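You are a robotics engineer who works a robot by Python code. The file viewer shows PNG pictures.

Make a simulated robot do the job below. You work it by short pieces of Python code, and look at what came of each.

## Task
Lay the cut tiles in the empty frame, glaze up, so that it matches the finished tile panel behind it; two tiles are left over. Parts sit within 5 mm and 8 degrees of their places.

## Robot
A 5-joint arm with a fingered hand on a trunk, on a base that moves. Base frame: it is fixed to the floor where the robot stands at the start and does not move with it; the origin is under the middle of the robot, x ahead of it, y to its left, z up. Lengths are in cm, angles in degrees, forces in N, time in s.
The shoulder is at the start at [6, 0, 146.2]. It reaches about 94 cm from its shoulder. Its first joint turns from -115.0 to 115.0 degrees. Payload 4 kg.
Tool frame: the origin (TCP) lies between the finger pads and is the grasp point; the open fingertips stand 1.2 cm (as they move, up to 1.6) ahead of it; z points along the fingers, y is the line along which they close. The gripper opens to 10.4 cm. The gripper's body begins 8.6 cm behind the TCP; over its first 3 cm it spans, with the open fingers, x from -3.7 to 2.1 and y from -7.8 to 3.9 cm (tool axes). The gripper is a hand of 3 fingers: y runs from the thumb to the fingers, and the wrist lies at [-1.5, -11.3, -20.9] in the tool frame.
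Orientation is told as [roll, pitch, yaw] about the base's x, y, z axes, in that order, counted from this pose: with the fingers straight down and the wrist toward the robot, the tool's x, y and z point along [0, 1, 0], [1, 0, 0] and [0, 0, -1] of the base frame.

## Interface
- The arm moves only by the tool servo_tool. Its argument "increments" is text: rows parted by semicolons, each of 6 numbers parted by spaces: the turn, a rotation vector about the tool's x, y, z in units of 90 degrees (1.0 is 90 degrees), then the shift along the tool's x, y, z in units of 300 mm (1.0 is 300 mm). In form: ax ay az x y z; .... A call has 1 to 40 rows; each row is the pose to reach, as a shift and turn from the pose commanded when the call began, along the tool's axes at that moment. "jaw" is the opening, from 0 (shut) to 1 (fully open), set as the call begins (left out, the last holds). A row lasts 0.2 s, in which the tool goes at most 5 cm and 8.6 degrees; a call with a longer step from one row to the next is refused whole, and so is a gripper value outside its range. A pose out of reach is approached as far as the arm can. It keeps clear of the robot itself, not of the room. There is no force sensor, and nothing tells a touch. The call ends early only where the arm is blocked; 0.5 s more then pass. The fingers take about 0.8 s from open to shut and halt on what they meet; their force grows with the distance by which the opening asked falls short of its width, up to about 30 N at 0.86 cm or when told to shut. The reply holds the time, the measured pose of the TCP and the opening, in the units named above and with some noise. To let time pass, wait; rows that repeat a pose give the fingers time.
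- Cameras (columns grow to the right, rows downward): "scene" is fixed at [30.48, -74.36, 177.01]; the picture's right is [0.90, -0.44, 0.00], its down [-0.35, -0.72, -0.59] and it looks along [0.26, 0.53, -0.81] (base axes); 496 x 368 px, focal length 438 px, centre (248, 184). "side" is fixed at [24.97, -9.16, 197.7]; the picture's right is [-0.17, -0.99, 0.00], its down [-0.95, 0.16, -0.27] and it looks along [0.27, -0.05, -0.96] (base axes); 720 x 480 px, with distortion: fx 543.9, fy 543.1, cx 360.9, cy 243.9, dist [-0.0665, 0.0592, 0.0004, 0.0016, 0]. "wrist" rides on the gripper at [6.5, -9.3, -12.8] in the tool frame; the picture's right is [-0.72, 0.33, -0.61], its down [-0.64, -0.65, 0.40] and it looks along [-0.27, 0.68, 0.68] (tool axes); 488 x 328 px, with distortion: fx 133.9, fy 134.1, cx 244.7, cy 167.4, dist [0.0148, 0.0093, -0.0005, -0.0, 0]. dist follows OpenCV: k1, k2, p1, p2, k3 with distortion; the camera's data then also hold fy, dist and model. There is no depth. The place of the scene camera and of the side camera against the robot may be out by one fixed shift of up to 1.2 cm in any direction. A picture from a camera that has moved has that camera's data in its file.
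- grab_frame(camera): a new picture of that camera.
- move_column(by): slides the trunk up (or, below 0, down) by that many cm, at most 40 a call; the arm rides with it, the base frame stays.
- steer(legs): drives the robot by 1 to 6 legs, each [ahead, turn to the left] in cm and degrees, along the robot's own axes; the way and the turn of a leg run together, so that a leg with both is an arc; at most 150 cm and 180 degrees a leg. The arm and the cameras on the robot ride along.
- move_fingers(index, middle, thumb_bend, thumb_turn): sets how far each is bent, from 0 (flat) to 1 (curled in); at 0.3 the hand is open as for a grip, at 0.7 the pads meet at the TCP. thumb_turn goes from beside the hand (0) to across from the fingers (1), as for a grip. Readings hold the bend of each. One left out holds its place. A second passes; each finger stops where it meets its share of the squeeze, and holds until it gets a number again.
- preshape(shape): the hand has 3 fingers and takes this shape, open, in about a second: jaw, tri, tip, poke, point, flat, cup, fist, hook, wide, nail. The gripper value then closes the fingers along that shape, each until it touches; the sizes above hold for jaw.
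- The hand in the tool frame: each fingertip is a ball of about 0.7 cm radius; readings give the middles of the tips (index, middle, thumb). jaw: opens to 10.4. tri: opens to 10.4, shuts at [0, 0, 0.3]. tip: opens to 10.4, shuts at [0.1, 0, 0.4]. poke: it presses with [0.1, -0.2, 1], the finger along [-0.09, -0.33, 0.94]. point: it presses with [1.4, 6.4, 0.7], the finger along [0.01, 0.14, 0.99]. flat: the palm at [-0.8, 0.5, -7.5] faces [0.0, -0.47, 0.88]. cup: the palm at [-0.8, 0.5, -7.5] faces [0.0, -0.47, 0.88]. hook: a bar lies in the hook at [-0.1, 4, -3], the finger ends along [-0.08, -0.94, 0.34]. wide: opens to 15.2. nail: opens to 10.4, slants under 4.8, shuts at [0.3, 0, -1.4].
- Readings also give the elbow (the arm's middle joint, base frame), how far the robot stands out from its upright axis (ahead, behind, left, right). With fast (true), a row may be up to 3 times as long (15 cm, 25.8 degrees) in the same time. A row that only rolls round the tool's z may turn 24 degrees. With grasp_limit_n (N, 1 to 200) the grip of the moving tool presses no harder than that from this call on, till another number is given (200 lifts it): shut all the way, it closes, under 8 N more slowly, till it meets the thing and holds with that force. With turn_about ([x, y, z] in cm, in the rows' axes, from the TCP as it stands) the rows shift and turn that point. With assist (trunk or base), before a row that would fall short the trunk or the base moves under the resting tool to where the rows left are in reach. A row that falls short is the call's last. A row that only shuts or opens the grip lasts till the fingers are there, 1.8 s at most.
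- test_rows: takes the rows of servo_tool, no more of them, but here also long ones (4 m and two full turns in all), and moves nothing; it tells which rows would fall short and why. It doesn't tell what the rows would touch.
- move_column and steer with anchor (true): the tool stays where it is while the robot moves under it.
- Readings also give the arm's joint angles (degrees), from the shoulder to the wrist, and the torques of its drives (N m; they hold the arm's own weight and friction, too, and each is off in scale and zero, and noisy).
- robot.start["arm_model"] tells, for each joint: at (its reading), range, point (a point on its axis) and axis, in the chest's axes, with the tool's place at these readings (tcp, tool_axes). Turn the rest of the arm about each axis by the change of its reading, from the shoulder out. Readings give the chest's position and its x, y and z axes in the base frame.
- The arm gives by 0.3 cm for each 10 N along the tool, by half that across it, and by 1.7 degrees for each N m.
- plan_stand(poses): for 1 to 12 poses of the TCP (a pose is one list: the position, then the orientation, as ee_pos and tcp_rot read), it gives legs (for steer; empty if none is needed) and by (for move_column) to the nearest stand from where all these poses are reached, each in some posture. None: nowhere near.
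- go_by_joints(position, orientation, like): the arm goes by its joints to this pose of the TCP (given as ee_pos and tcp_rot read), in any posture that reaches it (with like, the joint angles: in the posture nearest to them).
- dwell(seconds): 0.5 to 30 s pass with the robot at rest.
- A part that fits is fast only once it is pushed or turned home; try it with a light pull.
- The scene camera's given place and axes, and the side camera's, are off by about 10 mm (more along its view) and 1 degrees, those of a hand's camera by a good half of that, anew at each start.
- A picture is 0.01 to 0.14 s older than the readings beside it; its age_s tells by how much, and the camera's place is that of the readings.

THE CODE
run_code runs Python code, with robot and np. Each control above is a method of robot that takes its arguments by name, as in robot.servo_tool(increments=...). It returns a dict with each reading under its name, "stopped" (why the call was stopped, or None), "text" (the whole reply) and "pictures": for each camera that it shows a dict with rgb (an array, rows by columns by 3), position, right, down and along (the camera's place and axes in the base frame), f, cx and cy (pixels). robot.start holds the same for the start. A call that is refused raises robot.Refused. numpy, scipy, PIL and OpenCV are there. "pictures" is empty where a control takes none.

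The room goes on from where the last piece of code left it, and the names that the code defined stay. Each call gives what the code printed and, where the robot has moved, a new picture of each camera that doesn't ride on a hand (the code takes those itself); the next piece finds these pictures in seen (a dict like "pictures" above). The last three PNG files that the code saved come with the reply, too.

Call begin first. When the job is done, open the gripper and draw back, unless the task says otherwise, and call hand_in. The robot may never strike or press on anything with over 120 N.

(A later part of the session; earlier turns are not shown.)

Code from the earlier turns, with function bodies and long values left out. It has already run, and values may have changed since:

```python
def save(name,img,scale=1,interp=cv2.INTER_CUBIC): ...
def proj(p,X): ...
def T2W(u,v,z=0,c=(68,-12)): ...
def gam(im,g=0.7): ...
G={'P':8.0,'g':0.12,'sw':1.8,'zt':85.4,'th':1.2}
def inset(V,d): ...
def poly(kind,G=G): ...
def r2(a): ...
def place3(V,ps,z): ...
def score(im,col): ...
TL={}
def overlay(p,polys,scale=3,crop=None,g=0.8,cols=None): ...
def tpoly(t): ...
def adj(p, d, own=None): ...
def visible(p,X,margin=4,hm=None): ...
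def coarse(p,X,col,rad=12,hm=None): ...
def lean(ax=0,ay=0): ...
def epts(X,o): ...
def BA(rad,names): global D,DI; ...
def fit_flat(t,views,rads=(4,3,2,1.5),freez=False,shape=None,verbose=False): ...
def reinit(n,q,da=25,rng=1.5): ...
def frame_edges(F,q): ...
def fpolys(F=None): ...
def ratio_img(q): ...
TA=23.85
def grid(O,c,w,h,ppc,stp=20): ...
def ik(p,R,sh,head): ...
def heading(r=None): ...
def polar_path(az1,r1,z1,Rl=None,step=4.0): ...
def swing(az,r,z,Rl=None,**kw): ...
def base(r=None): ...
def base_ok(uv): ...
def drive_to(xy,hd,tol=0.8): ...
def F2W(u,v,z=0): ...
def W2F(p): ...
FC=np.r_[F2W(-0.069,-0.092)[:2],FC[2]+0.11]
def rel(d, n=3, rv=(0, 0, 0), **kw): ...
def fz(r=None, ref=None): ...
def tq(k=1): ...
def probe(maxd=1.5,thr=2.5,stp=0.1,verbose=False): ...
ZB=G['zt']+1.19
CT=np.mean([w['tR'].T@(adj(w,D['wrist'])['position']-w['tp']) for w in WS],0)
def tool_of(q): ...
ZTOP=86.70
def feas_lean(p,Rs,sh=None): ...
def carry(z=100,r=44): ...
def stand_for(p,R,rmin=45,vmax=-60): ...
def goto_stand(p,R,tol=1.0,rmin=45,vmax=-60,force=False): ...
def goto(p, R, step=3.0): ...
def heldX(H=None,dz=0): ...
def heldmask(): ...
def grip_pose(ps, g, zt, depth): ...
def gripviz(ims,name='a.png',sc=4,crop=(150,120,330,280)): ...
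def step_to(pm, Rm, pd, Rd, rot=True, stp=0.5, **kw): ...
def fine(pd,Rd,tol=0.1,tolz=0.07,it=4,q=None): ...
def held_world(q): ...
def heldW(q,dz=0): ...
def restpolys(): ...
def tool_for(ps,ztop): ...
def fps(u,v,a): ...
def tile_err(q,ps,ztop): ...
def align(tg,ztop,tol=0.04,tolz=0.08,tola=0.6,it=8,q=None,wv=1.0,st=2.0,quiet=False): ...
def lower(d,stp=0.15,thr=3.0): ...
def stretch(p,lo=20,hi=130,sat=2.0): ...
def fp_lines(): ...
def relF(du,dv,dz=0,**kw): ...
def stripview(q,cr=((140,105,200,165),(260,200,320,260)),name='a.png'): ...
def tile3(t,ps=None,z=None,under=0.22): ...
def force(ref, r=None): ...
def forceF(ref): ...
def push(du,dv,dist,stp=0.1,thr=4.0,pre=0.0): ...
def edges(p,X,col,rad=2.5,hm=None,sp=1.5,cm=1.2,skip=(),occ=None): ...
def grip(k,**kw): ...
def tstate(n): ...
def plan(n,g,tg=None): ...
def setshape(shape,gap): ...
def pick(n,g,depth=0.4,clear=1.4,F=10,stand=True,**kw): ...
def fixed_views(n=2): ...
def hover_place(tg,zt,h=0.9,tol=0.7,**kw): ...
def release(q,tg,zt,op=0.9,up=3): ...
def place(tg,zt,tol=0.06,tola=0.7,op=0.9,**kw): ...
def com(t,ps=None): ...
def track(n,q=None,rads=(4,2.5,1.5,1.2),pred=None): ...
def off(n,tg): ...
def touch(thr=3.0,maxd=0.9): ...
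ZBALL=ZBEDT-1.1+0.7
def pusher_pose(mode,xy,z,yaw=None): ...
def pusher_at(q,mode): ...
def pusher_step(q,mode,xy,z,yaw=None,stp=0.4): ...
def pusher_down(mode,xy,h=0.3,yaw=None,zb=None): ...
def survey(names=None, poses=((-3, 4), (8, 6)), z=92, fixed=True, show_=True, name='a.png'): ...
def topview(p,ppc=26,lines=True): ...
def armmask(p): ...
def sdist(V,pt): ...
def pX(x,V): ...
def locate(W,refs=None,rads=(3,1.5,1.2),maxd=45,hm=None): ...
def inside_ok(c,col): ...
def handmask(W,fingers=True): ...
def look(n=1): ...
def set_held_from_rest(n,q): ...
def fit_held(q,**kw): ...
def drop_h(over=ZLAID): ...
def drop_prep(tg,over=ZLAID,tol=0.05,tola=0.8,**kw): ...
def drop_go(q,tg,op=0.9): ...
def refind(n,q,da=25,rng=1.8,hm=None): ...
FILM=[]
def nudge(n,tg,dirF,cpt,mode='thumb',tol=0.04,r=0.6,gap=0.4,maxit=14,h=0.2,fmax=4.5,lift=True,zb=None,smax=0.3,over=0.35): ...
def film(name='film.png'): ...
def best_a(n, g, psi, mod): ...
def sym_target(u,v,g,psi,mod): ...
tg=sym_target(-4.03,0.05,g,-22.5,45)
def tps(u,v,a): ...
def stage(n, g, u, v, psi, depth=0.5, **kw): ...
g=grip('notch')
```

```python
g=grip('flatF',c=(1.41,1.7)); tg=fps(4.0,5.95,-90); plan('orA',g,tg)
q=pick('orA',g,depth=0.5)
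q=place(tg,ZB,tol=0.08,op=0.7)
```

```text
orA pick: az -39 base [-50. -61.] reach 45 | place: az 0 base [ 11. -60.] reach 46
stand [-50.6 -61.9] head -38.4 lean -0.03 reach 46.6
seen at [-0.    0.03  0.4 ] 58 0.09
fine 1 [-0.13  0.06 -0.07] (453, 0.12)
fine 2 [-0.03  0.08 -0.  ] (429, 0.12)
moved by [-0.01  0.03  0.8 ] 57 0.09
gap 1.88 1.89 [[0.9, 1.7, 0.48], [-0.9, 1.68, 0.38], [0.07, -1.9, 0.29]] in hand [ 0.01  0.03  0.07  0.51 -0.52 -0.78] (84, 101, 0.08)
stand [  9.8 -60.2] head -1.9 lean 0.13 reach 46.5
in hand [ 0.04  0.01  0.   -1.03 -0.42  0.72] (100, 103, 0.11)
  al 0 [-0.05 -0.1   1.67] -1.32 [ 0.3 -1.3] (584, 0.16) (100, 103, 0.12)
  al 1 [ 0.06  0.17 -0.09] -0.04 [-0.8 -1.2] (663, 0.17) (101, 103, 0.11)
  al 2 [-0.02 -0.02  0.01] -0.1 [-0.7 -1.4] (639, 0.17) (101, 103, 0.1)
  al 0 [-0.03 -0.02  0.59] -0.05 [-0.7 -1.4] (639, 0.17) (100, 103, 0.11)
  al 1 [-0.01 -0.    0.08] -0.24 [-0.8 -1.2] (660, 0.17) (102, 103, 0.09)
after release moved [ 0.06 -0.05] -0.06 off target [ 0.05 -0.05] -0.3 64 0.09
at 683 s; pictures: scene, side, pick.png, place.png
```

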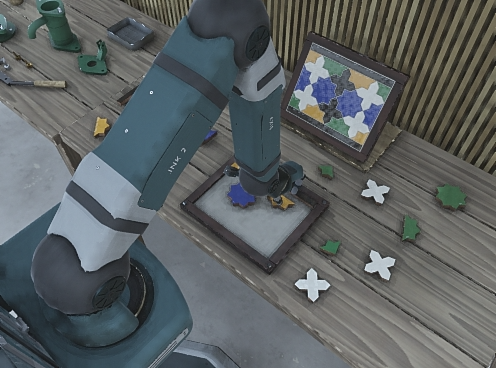

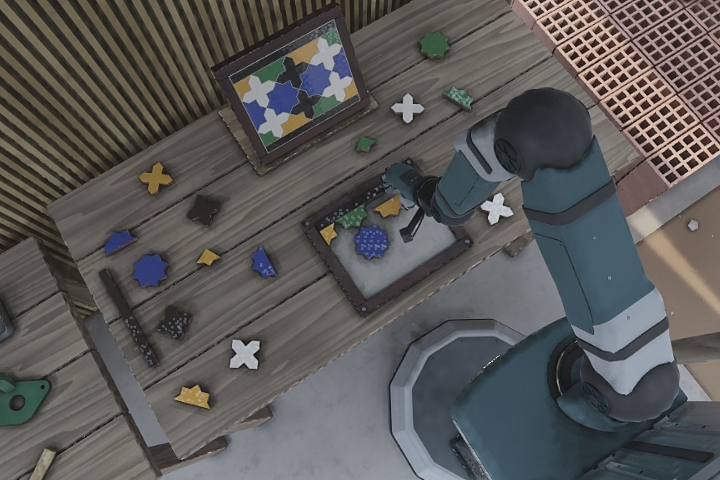

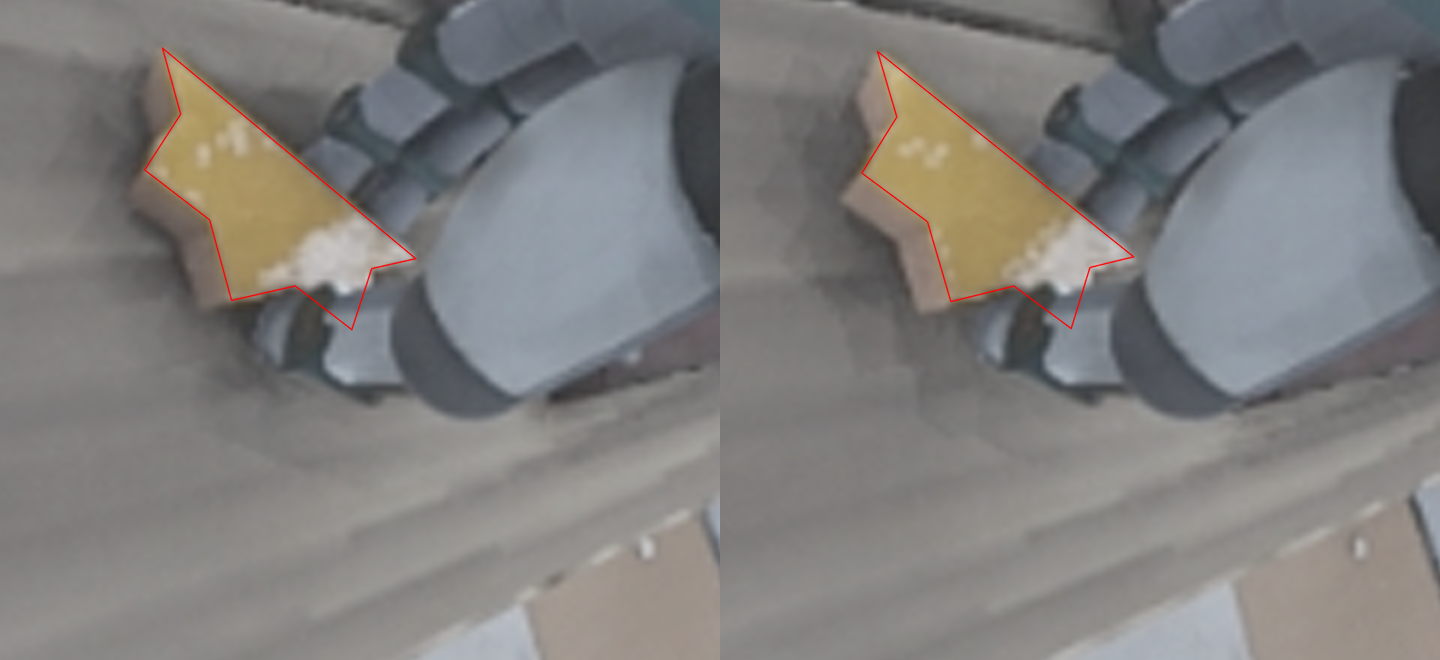

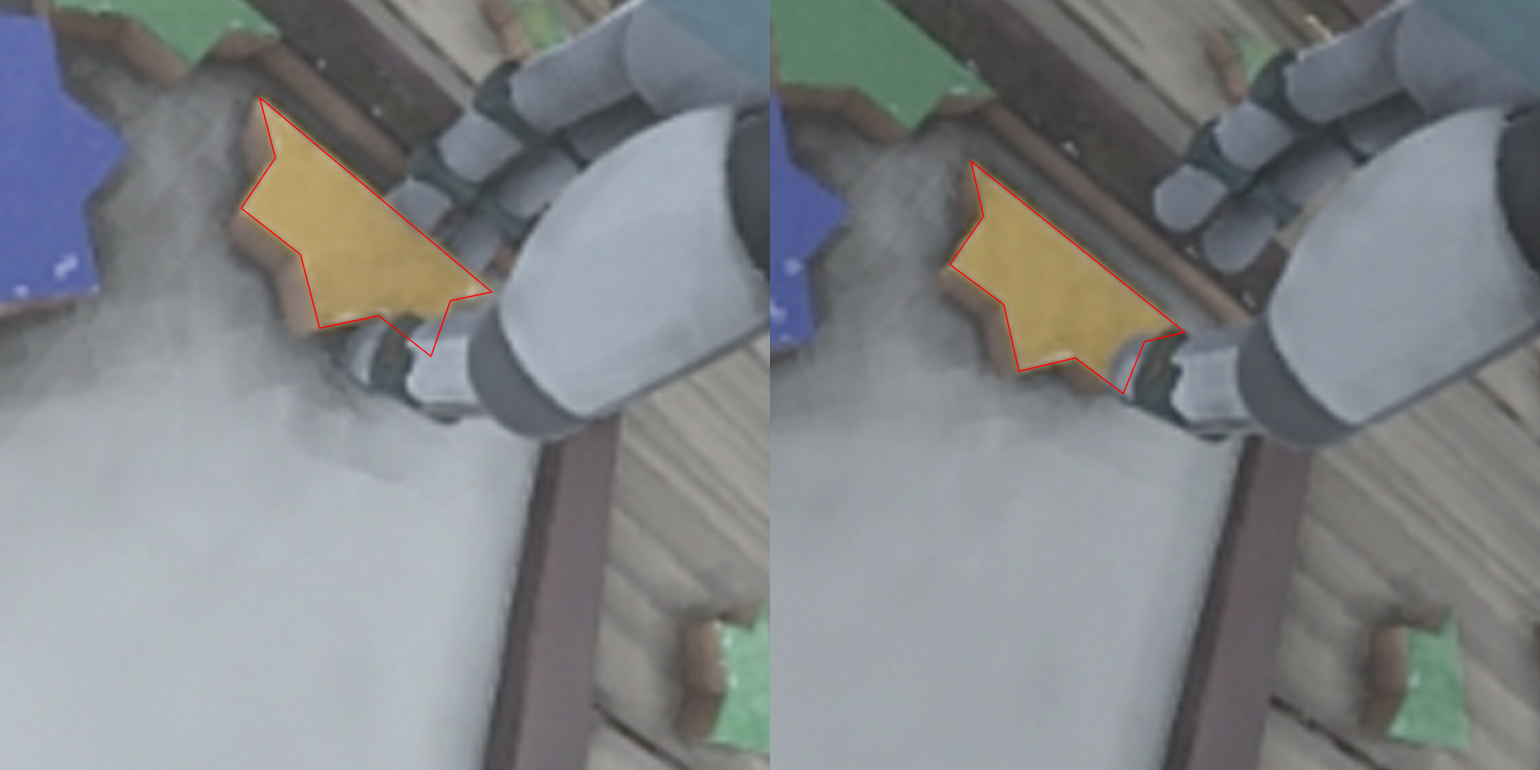

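```python
tg=fps(4.02,8.15,-90)
q=nudge('orA',tg,(0,1),(1.5,0),tol=0.05,r=0.7,smax=0.4)
```

```text
pusher err [-0.07  0.02  0.06] -0.1
  nudge -0.05 0.13 [ 0.02 -2.23 -0.43] (51, np.float64(0.1)) [-1.  -0.1 -0.4]
  nudge 0.34 0.28 [-0.02 -1.85 -0.58] (51, np.float64(0.14)) [-0.4  0.8 -2. ]
  nudge 0.72 0.16 [ 0.01 -1.49  0.41] (53, np.float64(0.11)) [-0.7 -0.3 -0.3]
  nudge 1.05 0.25 [ 0.   -1.15 -0.09] (51, np.float64(0.1)) [-0.9 -0.9  1.3]
  nudge 1.46 0.22 [-0.01 -0.74 -0.34] (51, np.float64(0.1)) [ 0.3 -1.   0.7]
  nudge 1.92 0.2 [-0.01 -0.23  0.33] (52, np.float64(0.12)) [-0.5 -0.8  0.2]
  nudge 2.01 0.19 [-0.   -0.18 -0.49] (51, np.float64(0.05)) [-0.6 -0.  -0.8]
  nudge 2.07 0.19 [ 0.   -0.11  0.2 ] (51, np.float64(0.12)) [-1.  -1.5  0.7]
  nudge 2.15 0.18 [-0.02 -0.05 -0.24] (51, np.float64(0.12)) [-0.3 -1.3  0.5]
  nudge 2.26 0.17 [ 0.01  0.05 -0.34] (52, np.float64(0.1)) [-1.3 -1.4  0.5]
  back [ 0.01  0.03 -0.67]
orA now off [ 0.02  0.04 -0.86] (58, np.float64(0.09))
at 699 s; pictures: scene, side, film.png
```

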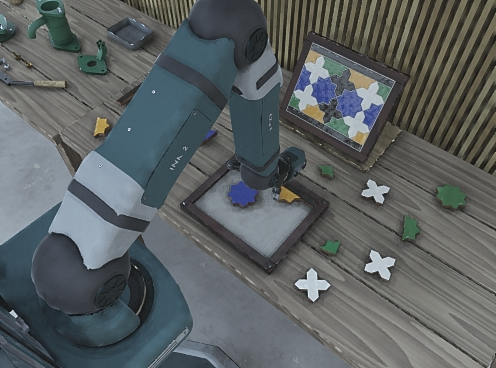

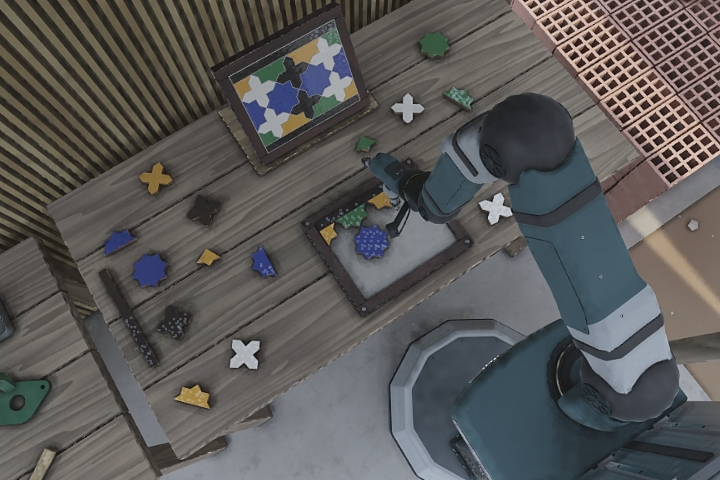

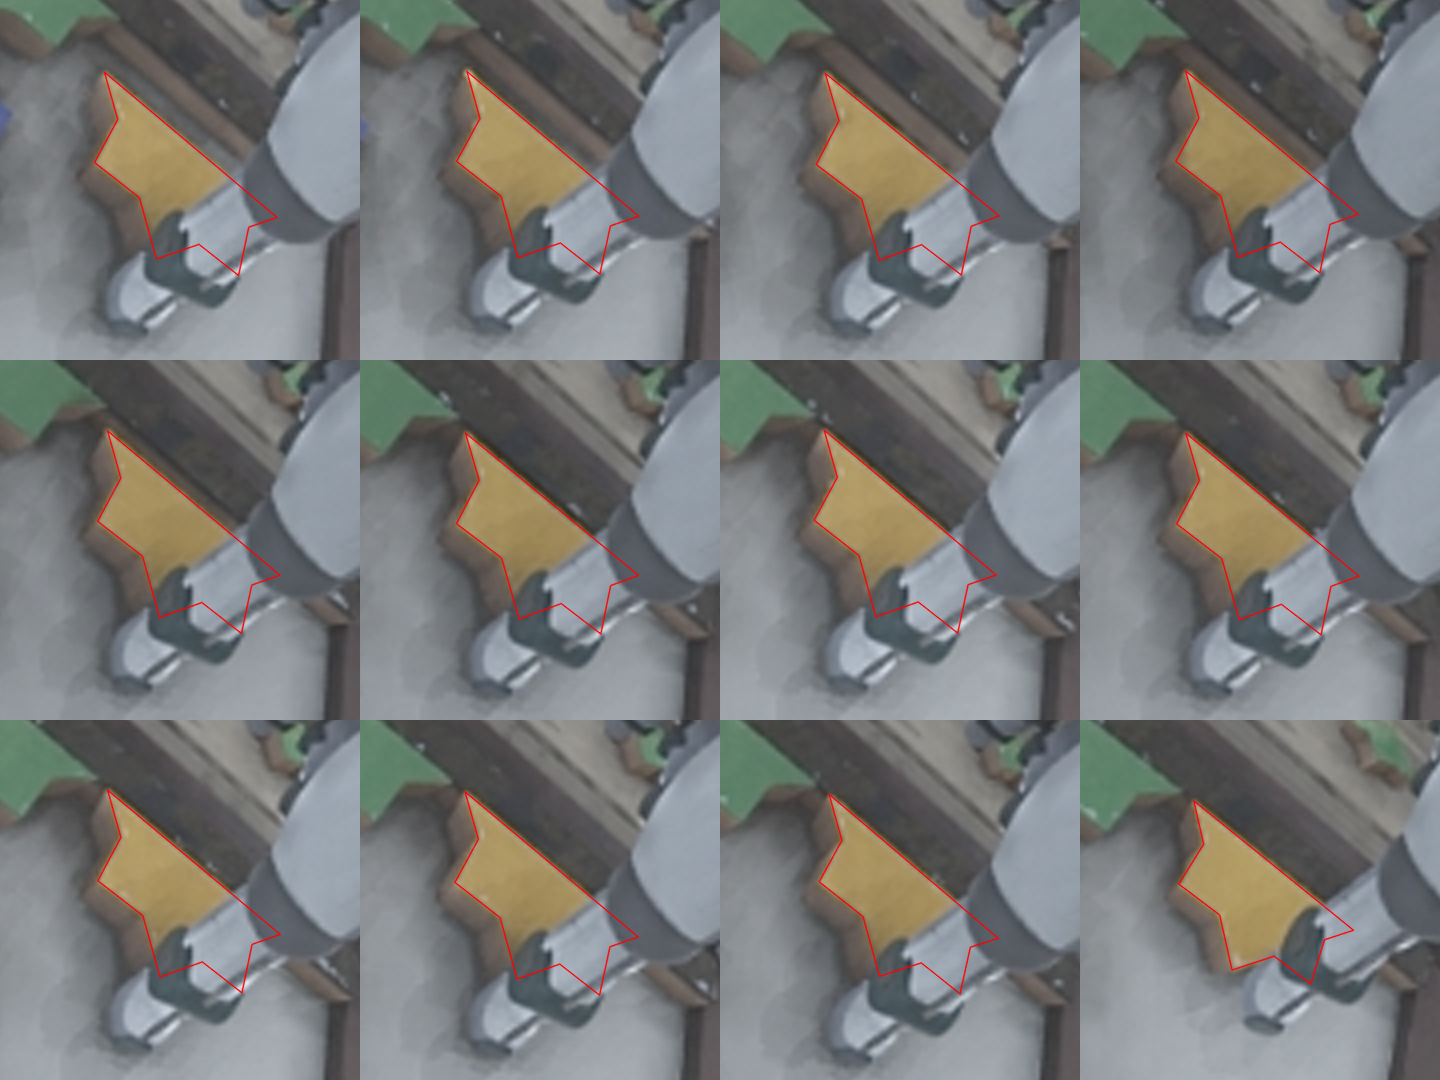

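```python
tg=fps(12.0,6.0,180)
for l in (-15,15):
    g=grip('qy',a=-90,lean=l); plan('qgA',g,tg); p,R=grip_pose(TL['qgA']['ps'],g,ZTOP,0.5); print(l,(R@CT).round(1))
```

```text
qgA pick: az 20 base [ 35. -60.] reach 65 | place: az -18 base [ -3. -60.] reach 48
-15 [-13.7  -4.4  10.6]
qgA pick: az 56 base [116. -60.] reach 117 | place: az 18 base [ 34. -60.] reach 48
15 [-7.9 -7.6 14.2]
at 699 s; pictures: none, as the robot has not moved
```

```python
g=grip('qy',a=-90,lean=-15)
q=pick('qgA',g,depth=0.5)
q=place(tg,ZB,tol=0.07,op=0.7)
```

```text
stand [ 35.6 -59.9] head 22.6 lean -0.04 reach 66.3
seen at [-0.01  0.05 -0.05] 41 0.08
fine 1 [-0.08  0.09  0.01] (611, 0.21)
fine 1 [ 0.01 -0.06 -0.06] (673, 0.25)
moved by [0.01 0.03 0.54] 30 0.07
gap 2.25 2.25 [[0.07, 1.73, 0.34], [-0.88, -0.26, -5.83], [0.01, -1.81, 0.33]] in hand [-0.01 -0.    0.01  0.3  -0.16  0.59] (38, 44, 0.17)
stand [ -3.1 -60.2] head -18.6 lean 0.13 reach 49.2
in hand [-0.08  0.08  0.    0.52  0.66  0.57] (37, 42, 0.11)
  al 0 [-0.08 -0.02  1.41] 0.01 [0.9 0.4] (710, 0.16) (38, 42, 0.1)
  al 1 [-0.09 -0.04 -0.14] 2.28 [-0.   1.1] (739, 0.18) (43, 44, 0.13)
  al 2 [ 0.05  0.06 -0.01] -0.04 [1.8 0.6] (721, 0.17) (44, 44, 0.12)
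  al 0 [0.06 0.06 0.57] 0.02 [1.7 0.6] (721, 0.17) (43, 44, 0.12)
  al 1 [-0.04 -0.11 -0.1 ] -2.78 [2.6 0.1] (741, 0.18) (43, 44, 0.17)
  al 2 [-0.1  -0.01  0.07] 0.05 [0.6 0.3] (722, 0.18) (41, 43, 0.11)
  al 3 [-0.08 -0.03  0.07] 0.42 [0.2 0. ] (722, 0.19) (40, 44, 0.12)
  al 4 [ 0.08 -0.01  0.06] 1.9 [0.2 0.3] (738, 0.19) (41, 44, 0.18)
  al 5 [ 0.06  0.01 -0.1 ] -0.21 [1.7 0.6] (732, 0.17) (38, 42, 0.07)
  al 6 [-0.02  0.09 -0.  ] -0.12 [1.5 0.7] (743, 0.16) (41, 42, 0.13)
after release moved [-0.07 -0.12] -1.9 off target [-0.09 -0.04] -2.03 46 0.13
at 750 s; pictures: scene, side, pick.png, place.png
```

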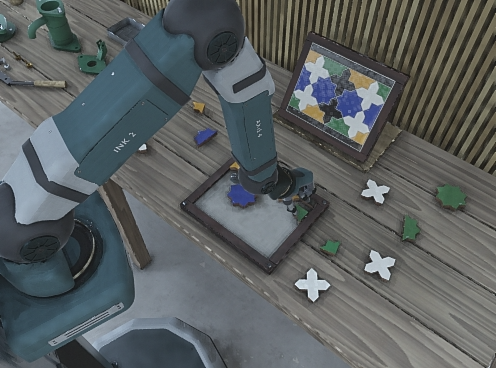

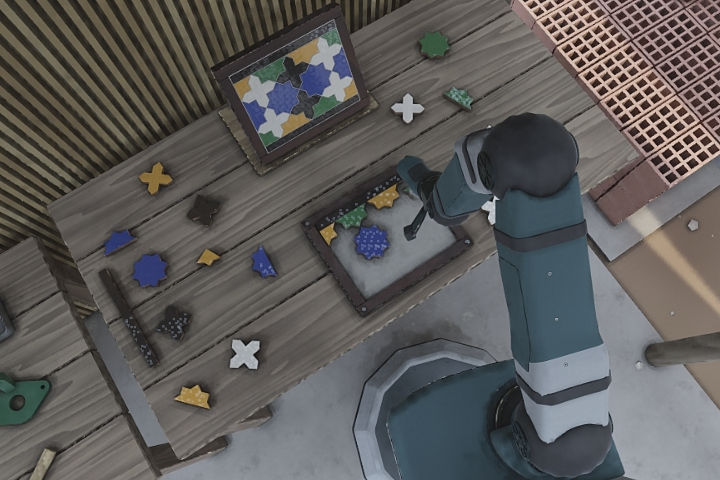

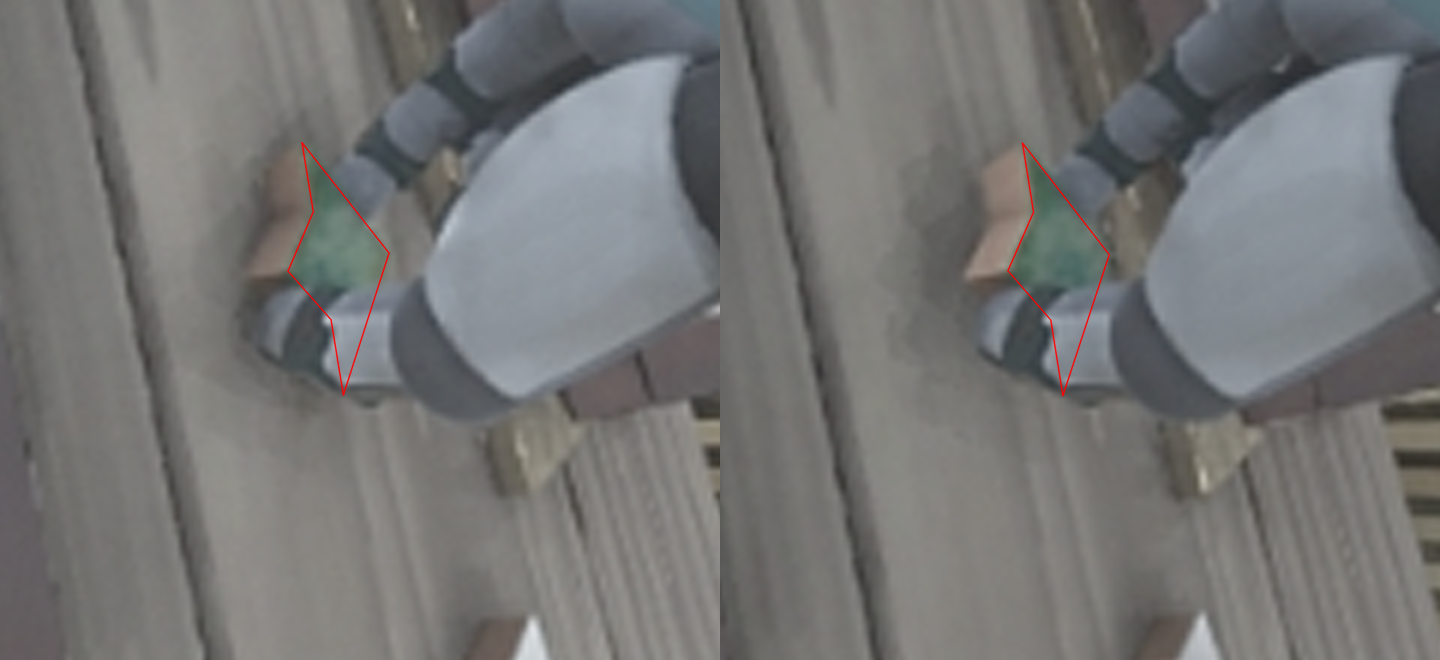

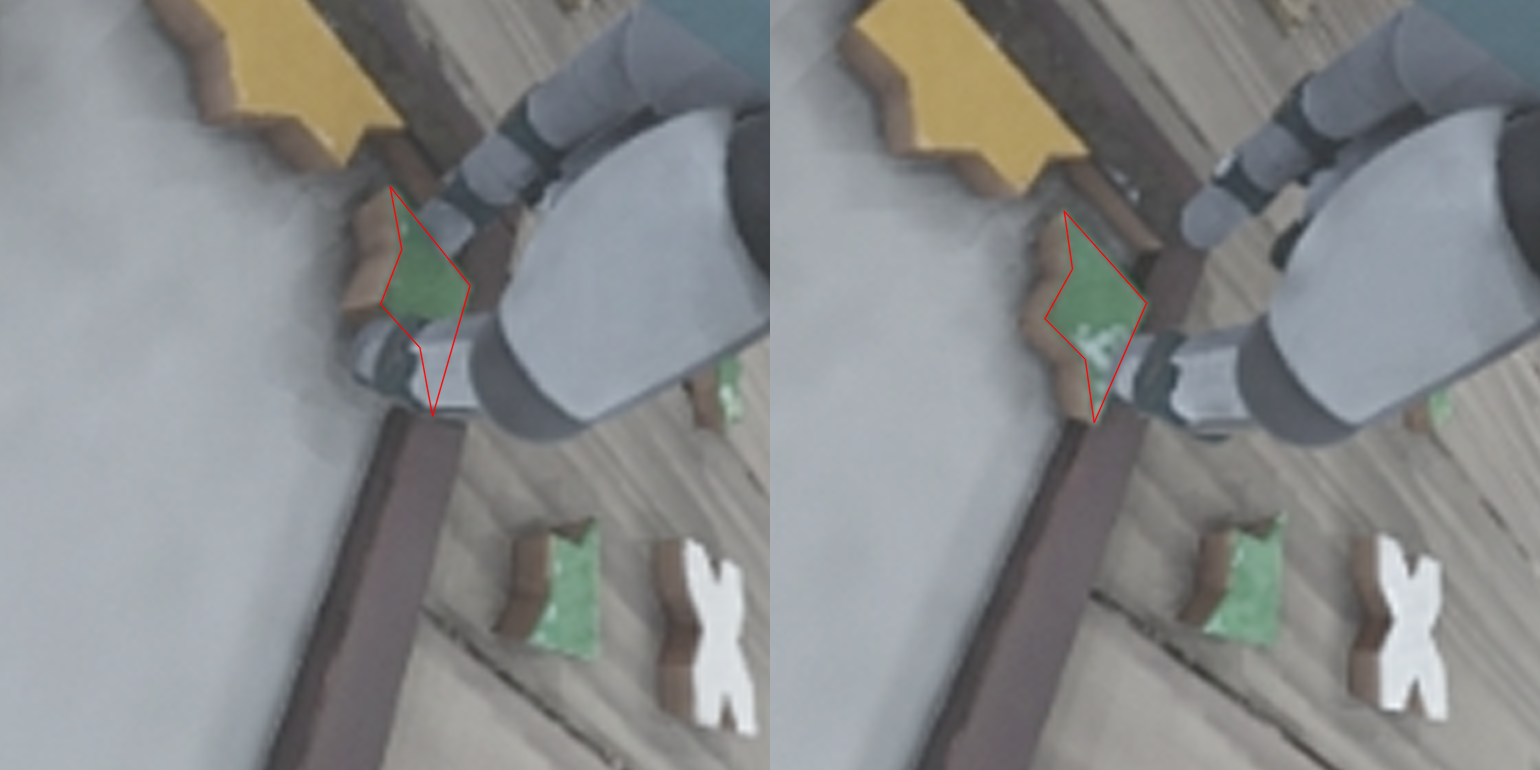

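```python
tg=fps(12.05,8.15,180)
q=nudge('qgA',tg,(0.1,1),(1.65,2.6),tol=0.06,r=0.75,smax=0.4)
```

```text
pusher err [-0.04  0.   -0.03] 0.0
  nudge -0.13 0.15 [-0.14 -2.1  -1.36] (40, np.float64(0.09)) [ 1.4 -1.1  0.7]
  nudge 0.23 0.24 [-0.07 -1.84 -2.47] (40, np.float64(0.07)) [ 0.3 -2.3  2.4]
  nudge 0.69 0.12 [ 0.01 -1.39 -4.1 ] (42, np.float64(0.08)) [ 0.3 -2.6  2.5]
  nudge 1.08 0.24 [-0.03 -0.98 -5.77] (41, np.float64(0.11)) [-0.2 -3.   3.4]
  nudge 1.54 0.19 [-0.   -0.58 -4.31] (40, np.float64(0.08)) [-0.1 -1.3  1.4]
  nudge 1.75 0.19 [-0.02 -0.35 -4.61] (42, np.float64(0.14)) [ 0.1 -2.9  3. ]
  nudge 2.03 0.29 [ 0.02 -0.08 -2.7 ] (42, np.float64(0.08)) [-0.8 -2.1  2.5]
  nudge 2.05 0.16 [ 0.02 -0.05 -2.14] (42, np.float64(0.11)) [-1.4 -2.6  3.2]
  back [ 0.02 -0.03 -2.35]
qgA now off [ 0.04 -0.05 -2.81] (45, np.float64(0.06))
at 780 s; pictures: scene, side, film.png
```

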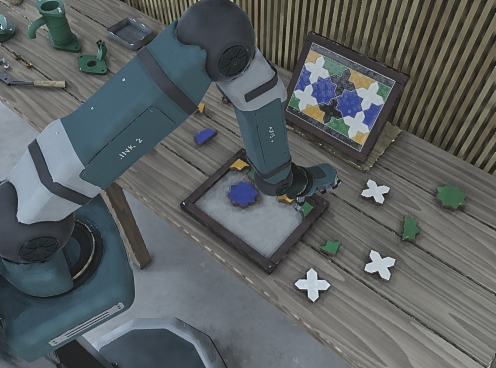

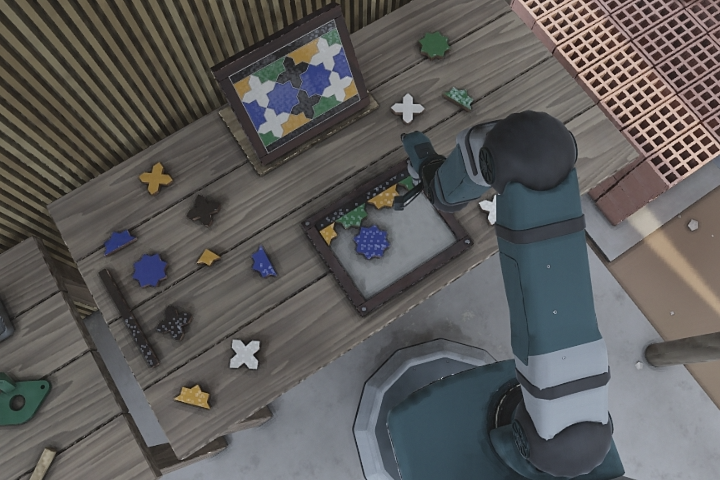

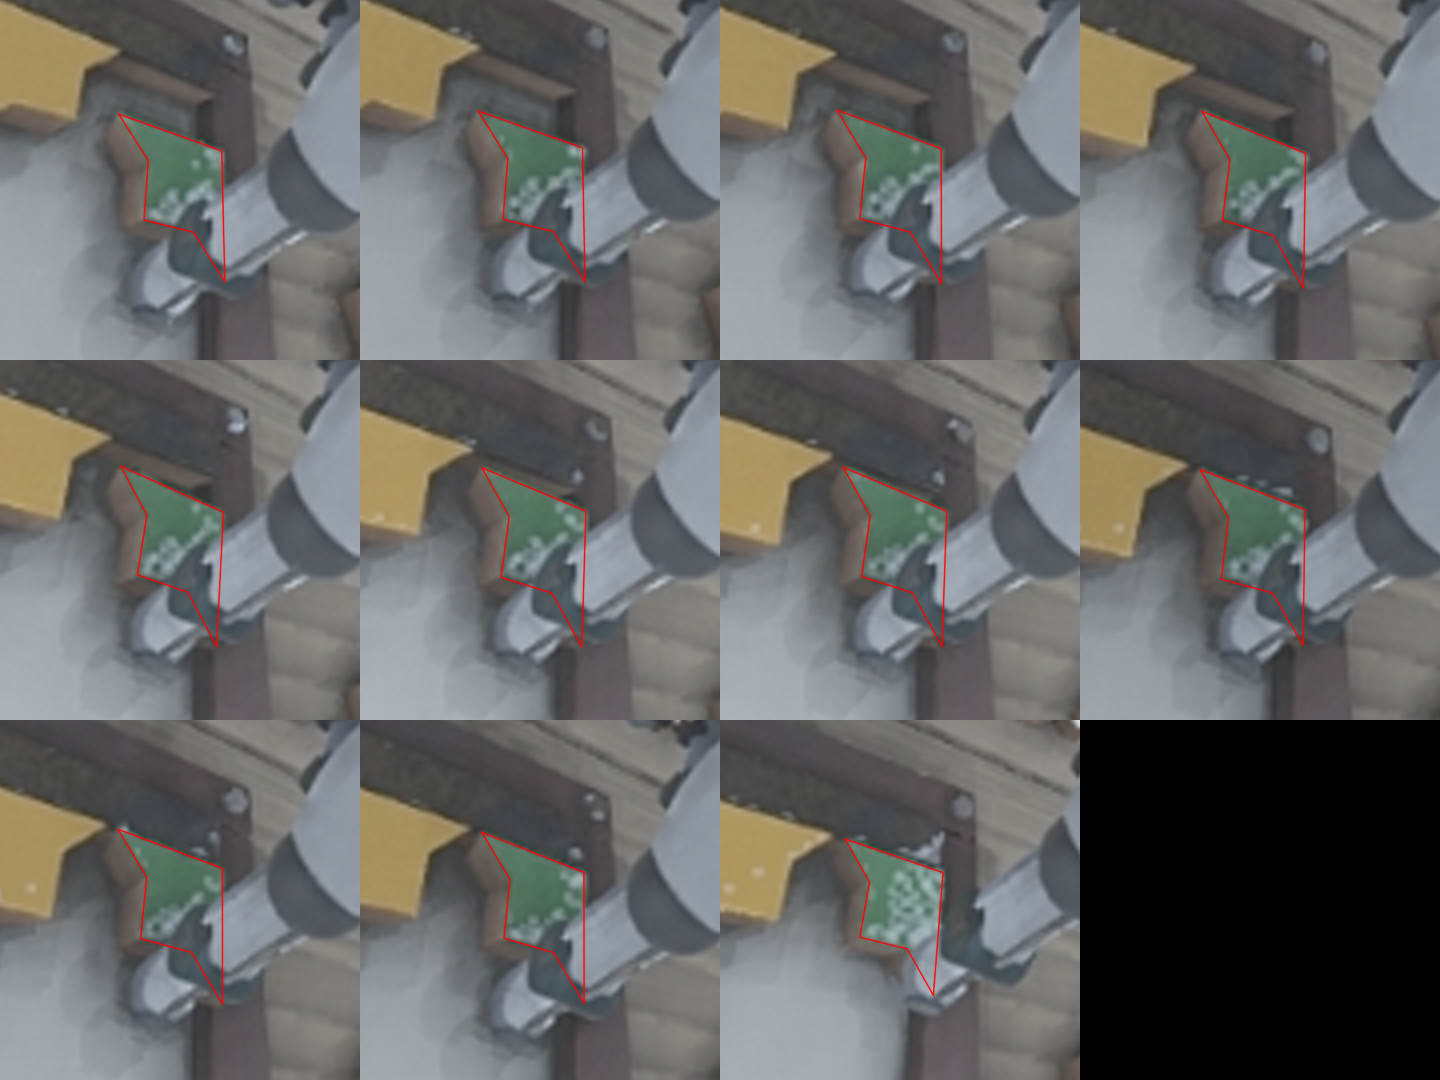

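```python
g=grip('notch'); g['a']=best_a('blueB',g,0,180); tg=fps(12.03,0.04,180); plan('blueB',g,tg)
q=pick('blueB',g,depth=0.5)
q=place(tg,ZB,tol=0.07,op=0.7)
```

```text
blueB pick: az -4 base [-25. -60.] reach 50 | place: az 0 base [ 16. -64.] reach 45
stand [-25.  -60.1] head -6.1 lean 0.01 reach 51.0
move err [-0.07  0.13 -0.54] [-0.08  0.19  0.12]
seen at [0.03 0.01 0.36] 60 0.08
fine 1 [ 0.02 -0.11 -0.15] (477, 0.15)
fine 4 [ 0.   -0.01 -0.01] (480, 0.14)
moved by [-0.02 -0.02  0.3 ] 52 0.07
gap 4.88 4.88 [[-0.02, 3.15, 0.35], [-0.89, -0.34, -5.84], [0.08, -3.44, 0.17]] in hand [-0.03  0.01  0.06  1.04  0.61  0.67] (75, 75, 0.06)
stand [ 14.6 -63.9] head -5.1 lean -0.06 reach 45.9
in hand [-0.01 -0.01  0.    0.8   0.59  0.7 ] (75, 76, 0.07)
  al 0 [-0.21  0.05  1.23] 0.01 [0. 0.] (591, 0.15) (75, 76, 0.07)
  al 1 [-0.09 -0.04  0.04] -0.39 [ 0.3 -0.2] (625, 0.15) (75, 76, 0.07)
  al 0 [-0.09 -0.04  0.62] -0.42 [ 0.3 -0.1] (625, 0.15) (75, 76, 0.08)
  al 1 [-0.04 -0.03 -0.03] -0.23 [ 0.1 -0.2] (655, 0.15) (76, 76, 0.06)
after release moved [ 0.   -0.02] 0.43 off target [-0.04 -0.05] 0.2 57 0.07
at 828 s; pictures: scene, side, pick.png, place.png
```

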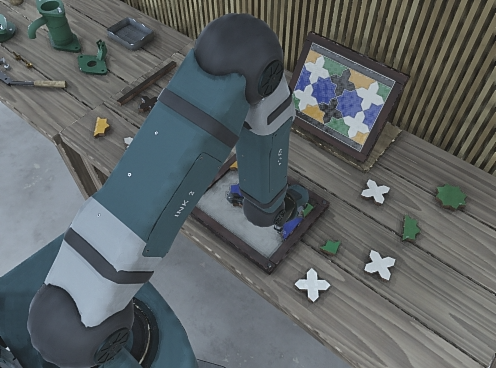

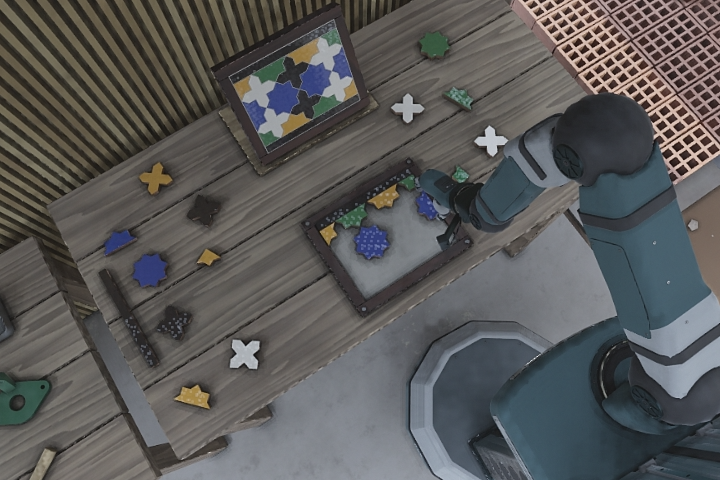

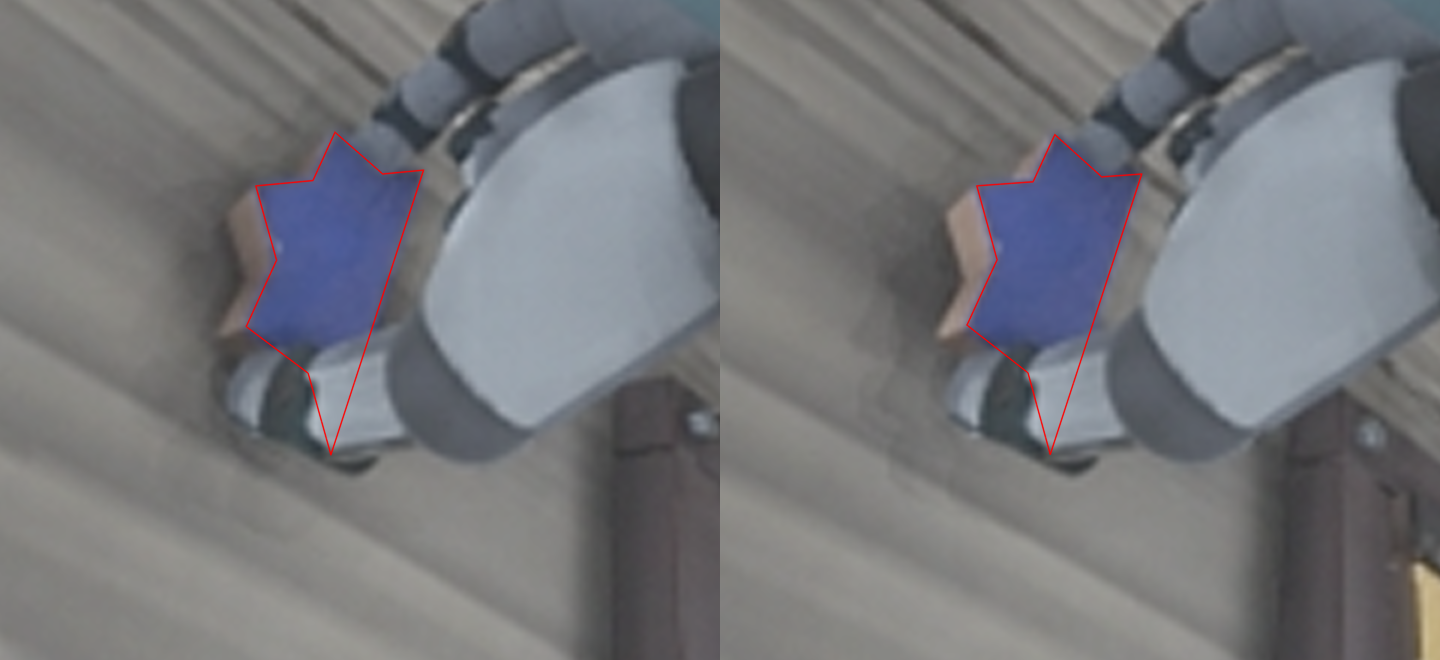

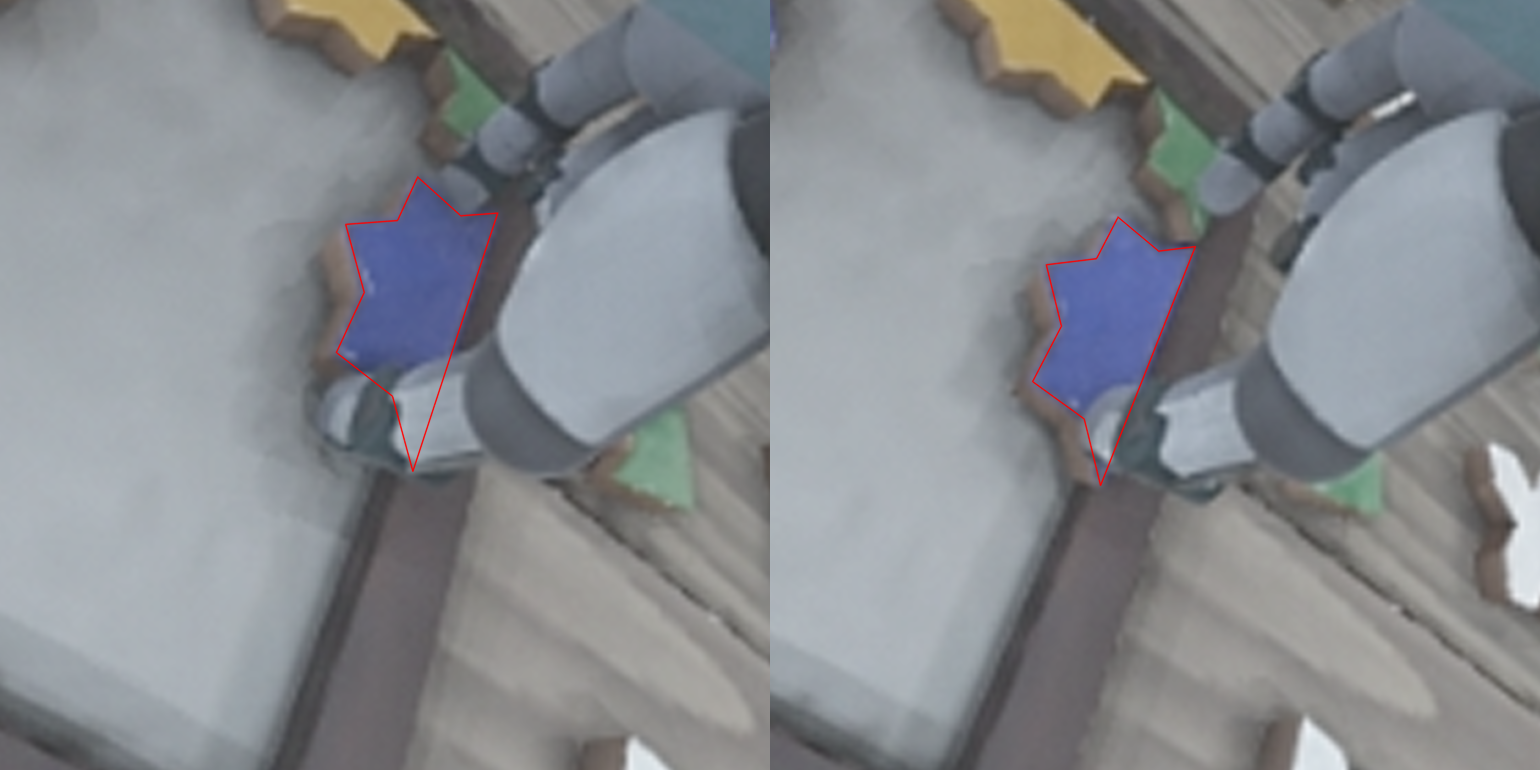

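```python
g=grip('star'); g['a']=best_a('stA',g,14,45); tg=sym_target(4.02,0.04,g,-22.5,45); plan('stA',g,tg)
q=pick('stA',g,depth=0.5)
q=place(tg,ZB,tol=0.06,op=0.7)
```

```text
stA pick: az 13 base [-25. -60.] reach 65 | place: az -22 base [-11. -60.] reach 45
stand [-25.6 -59.7] head 11.4 lean 0.06 reach 64.6
seen at [ 0.    0.01 -0.03] 62 0.07
fine 1 [-0.05  0.08 -0.  ] (215, 0.09)
fine 2 [-0.02  0.01  0.02] (209, 0.1)
moved by [-0.03 -0.04  0.01] 52 0.08
gap 5.53 5.5 [[0.05, 3.27, 0.44], [-0.91, -0.33, -5.74], [0.03, -3.7, 0.27]] in hand [-0.02  0.01  0.06  0.08 -0.46  0.22] (76, 77, 0.07)
stand [ -9.9 -60.4] head -21.5 lean 0.03 reach 45.3
in hand [0.04 0.06 0.01 0.6  0.27 0.98] (76, 77, 0.12)
  al 0 [0.1  0.15 1.54] -0.88 [0.8 0.1] (495, 0.15) (76, 77, 0.13)
  al 1 [-0.07 -0.   -0.08] 1.23 [-0.3  0.6] (508, 0.14) (76, 76, 0.08)
  al 2 [0.06 0.   0.09] 0.14 [0.8 0.1] (505, 0.15) (76, 76, 0.08)
  al 0 [0.06 0.   0.67] 0.16 [0.8 0.1] (505, 0.15) (76, 76, 0.09)
  al 1 [-0.14 -0.03  0.02] -0.72 [ 0.7 -0.1] (501, 0.14) (75, 76, 0.09)
  al 2 [-0.01 -0.03  0.02] -0.3 [0.4 0.3] (510, 0.13) (75, 76, 0.08)
after release moved [ 0.01 -0.04] 0.15 off target [-0.01 -0.06] -0.15 59 0.08
at 874 s; pictures: scene, side, pick.png, place.png
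```

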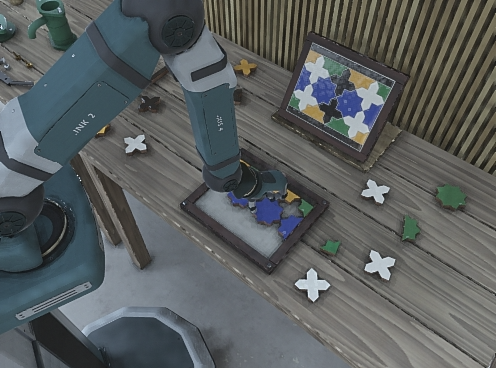

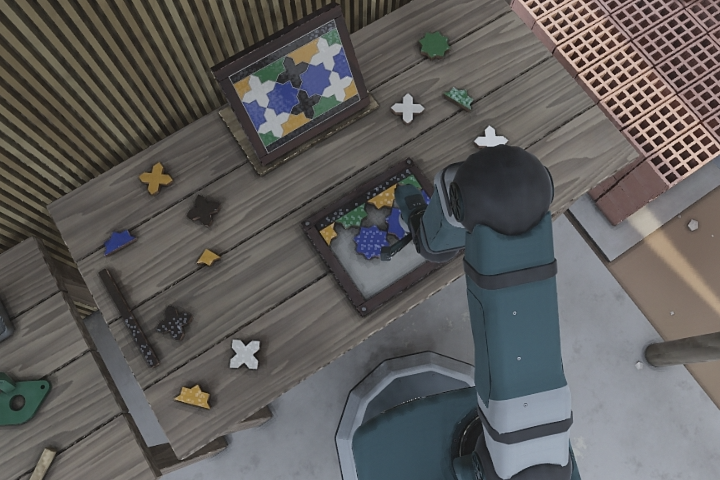

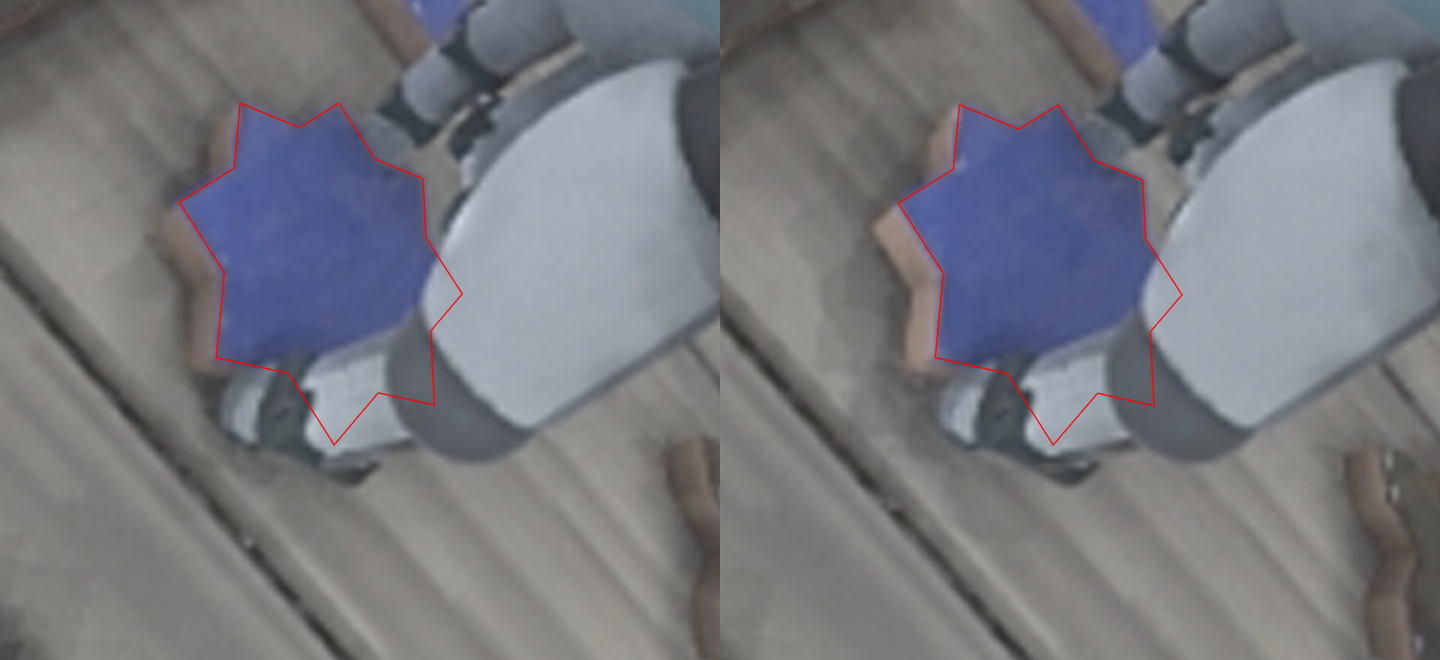

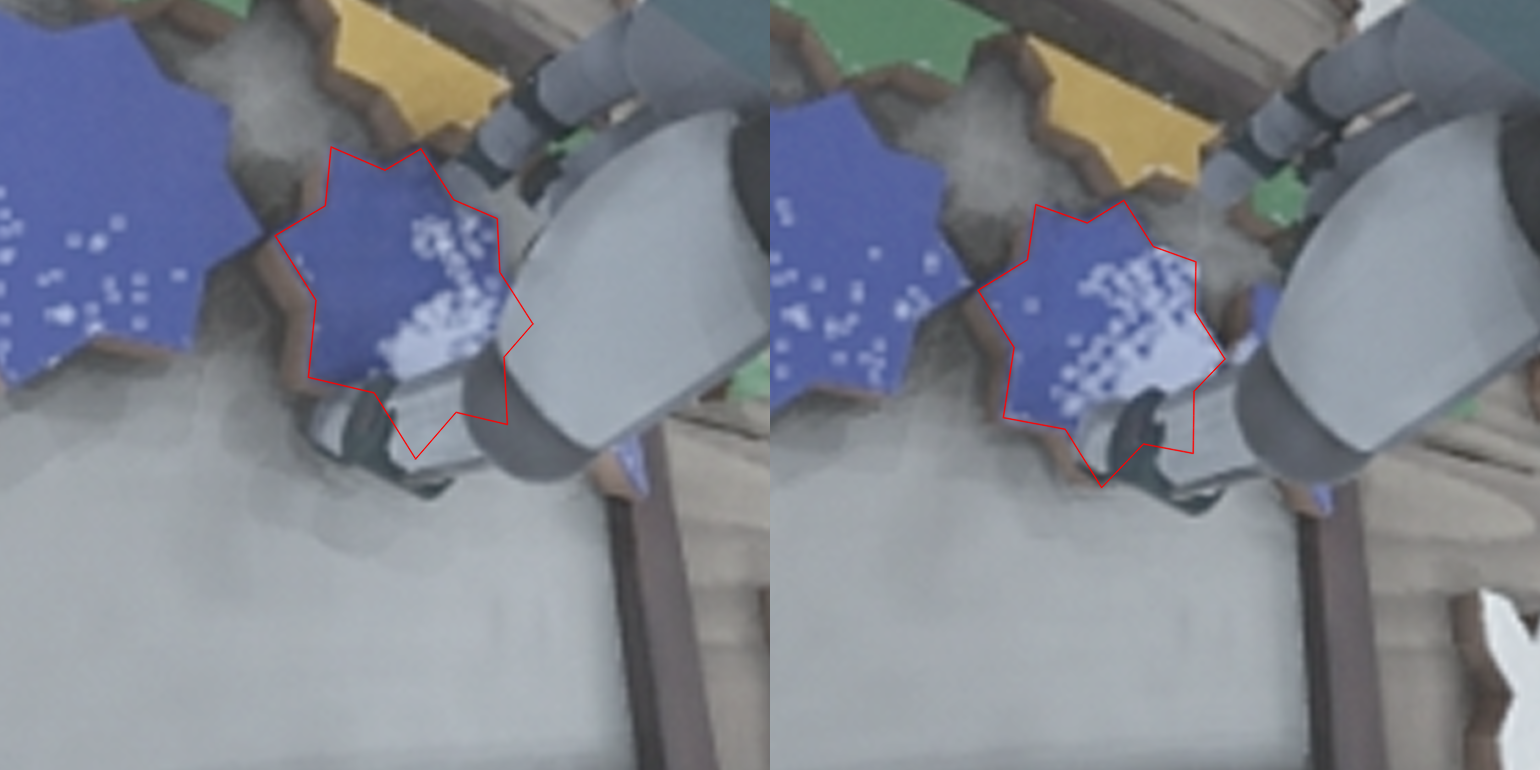

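```python
vs=survey(poses=((0,8),(9,9),(16,4)))
```

```text
move err [-0.08  0.44 -0.09] [0.1  0.   0.08]
move err [ 0.32 -0.46  0.34] [-0.21 -0.07 -0.18]
blueB [ 1.199e+01 -1.000e-02] 180.0 changed [-0.   -0.   -0.21] 354 0.12
orA [4.07 8.2 ] -90.4 changed [ 0.02 -0.01  0.46] 285 0.12
grB [-4.14  8.26] -90.3 changed [-0.04 -0.02 -0.34] 409 0.12
qoA [-12.06   8.08] -89.7 changed [ 0.03 -0.   -0.42] 179 0.12
qgA [12.15  8.03] 177.9 changed [-0.    0.02  0.7 ] 87 0.12
stA [ 4.01 -0.02] -45.1 changed [0.   0.   0.05] 584 0.11
stB [-3.99  0.06] 0.4 changed [0.01 0.   0.09] 378 0.09
at 878 s; pictures: scene, side, a.png
```

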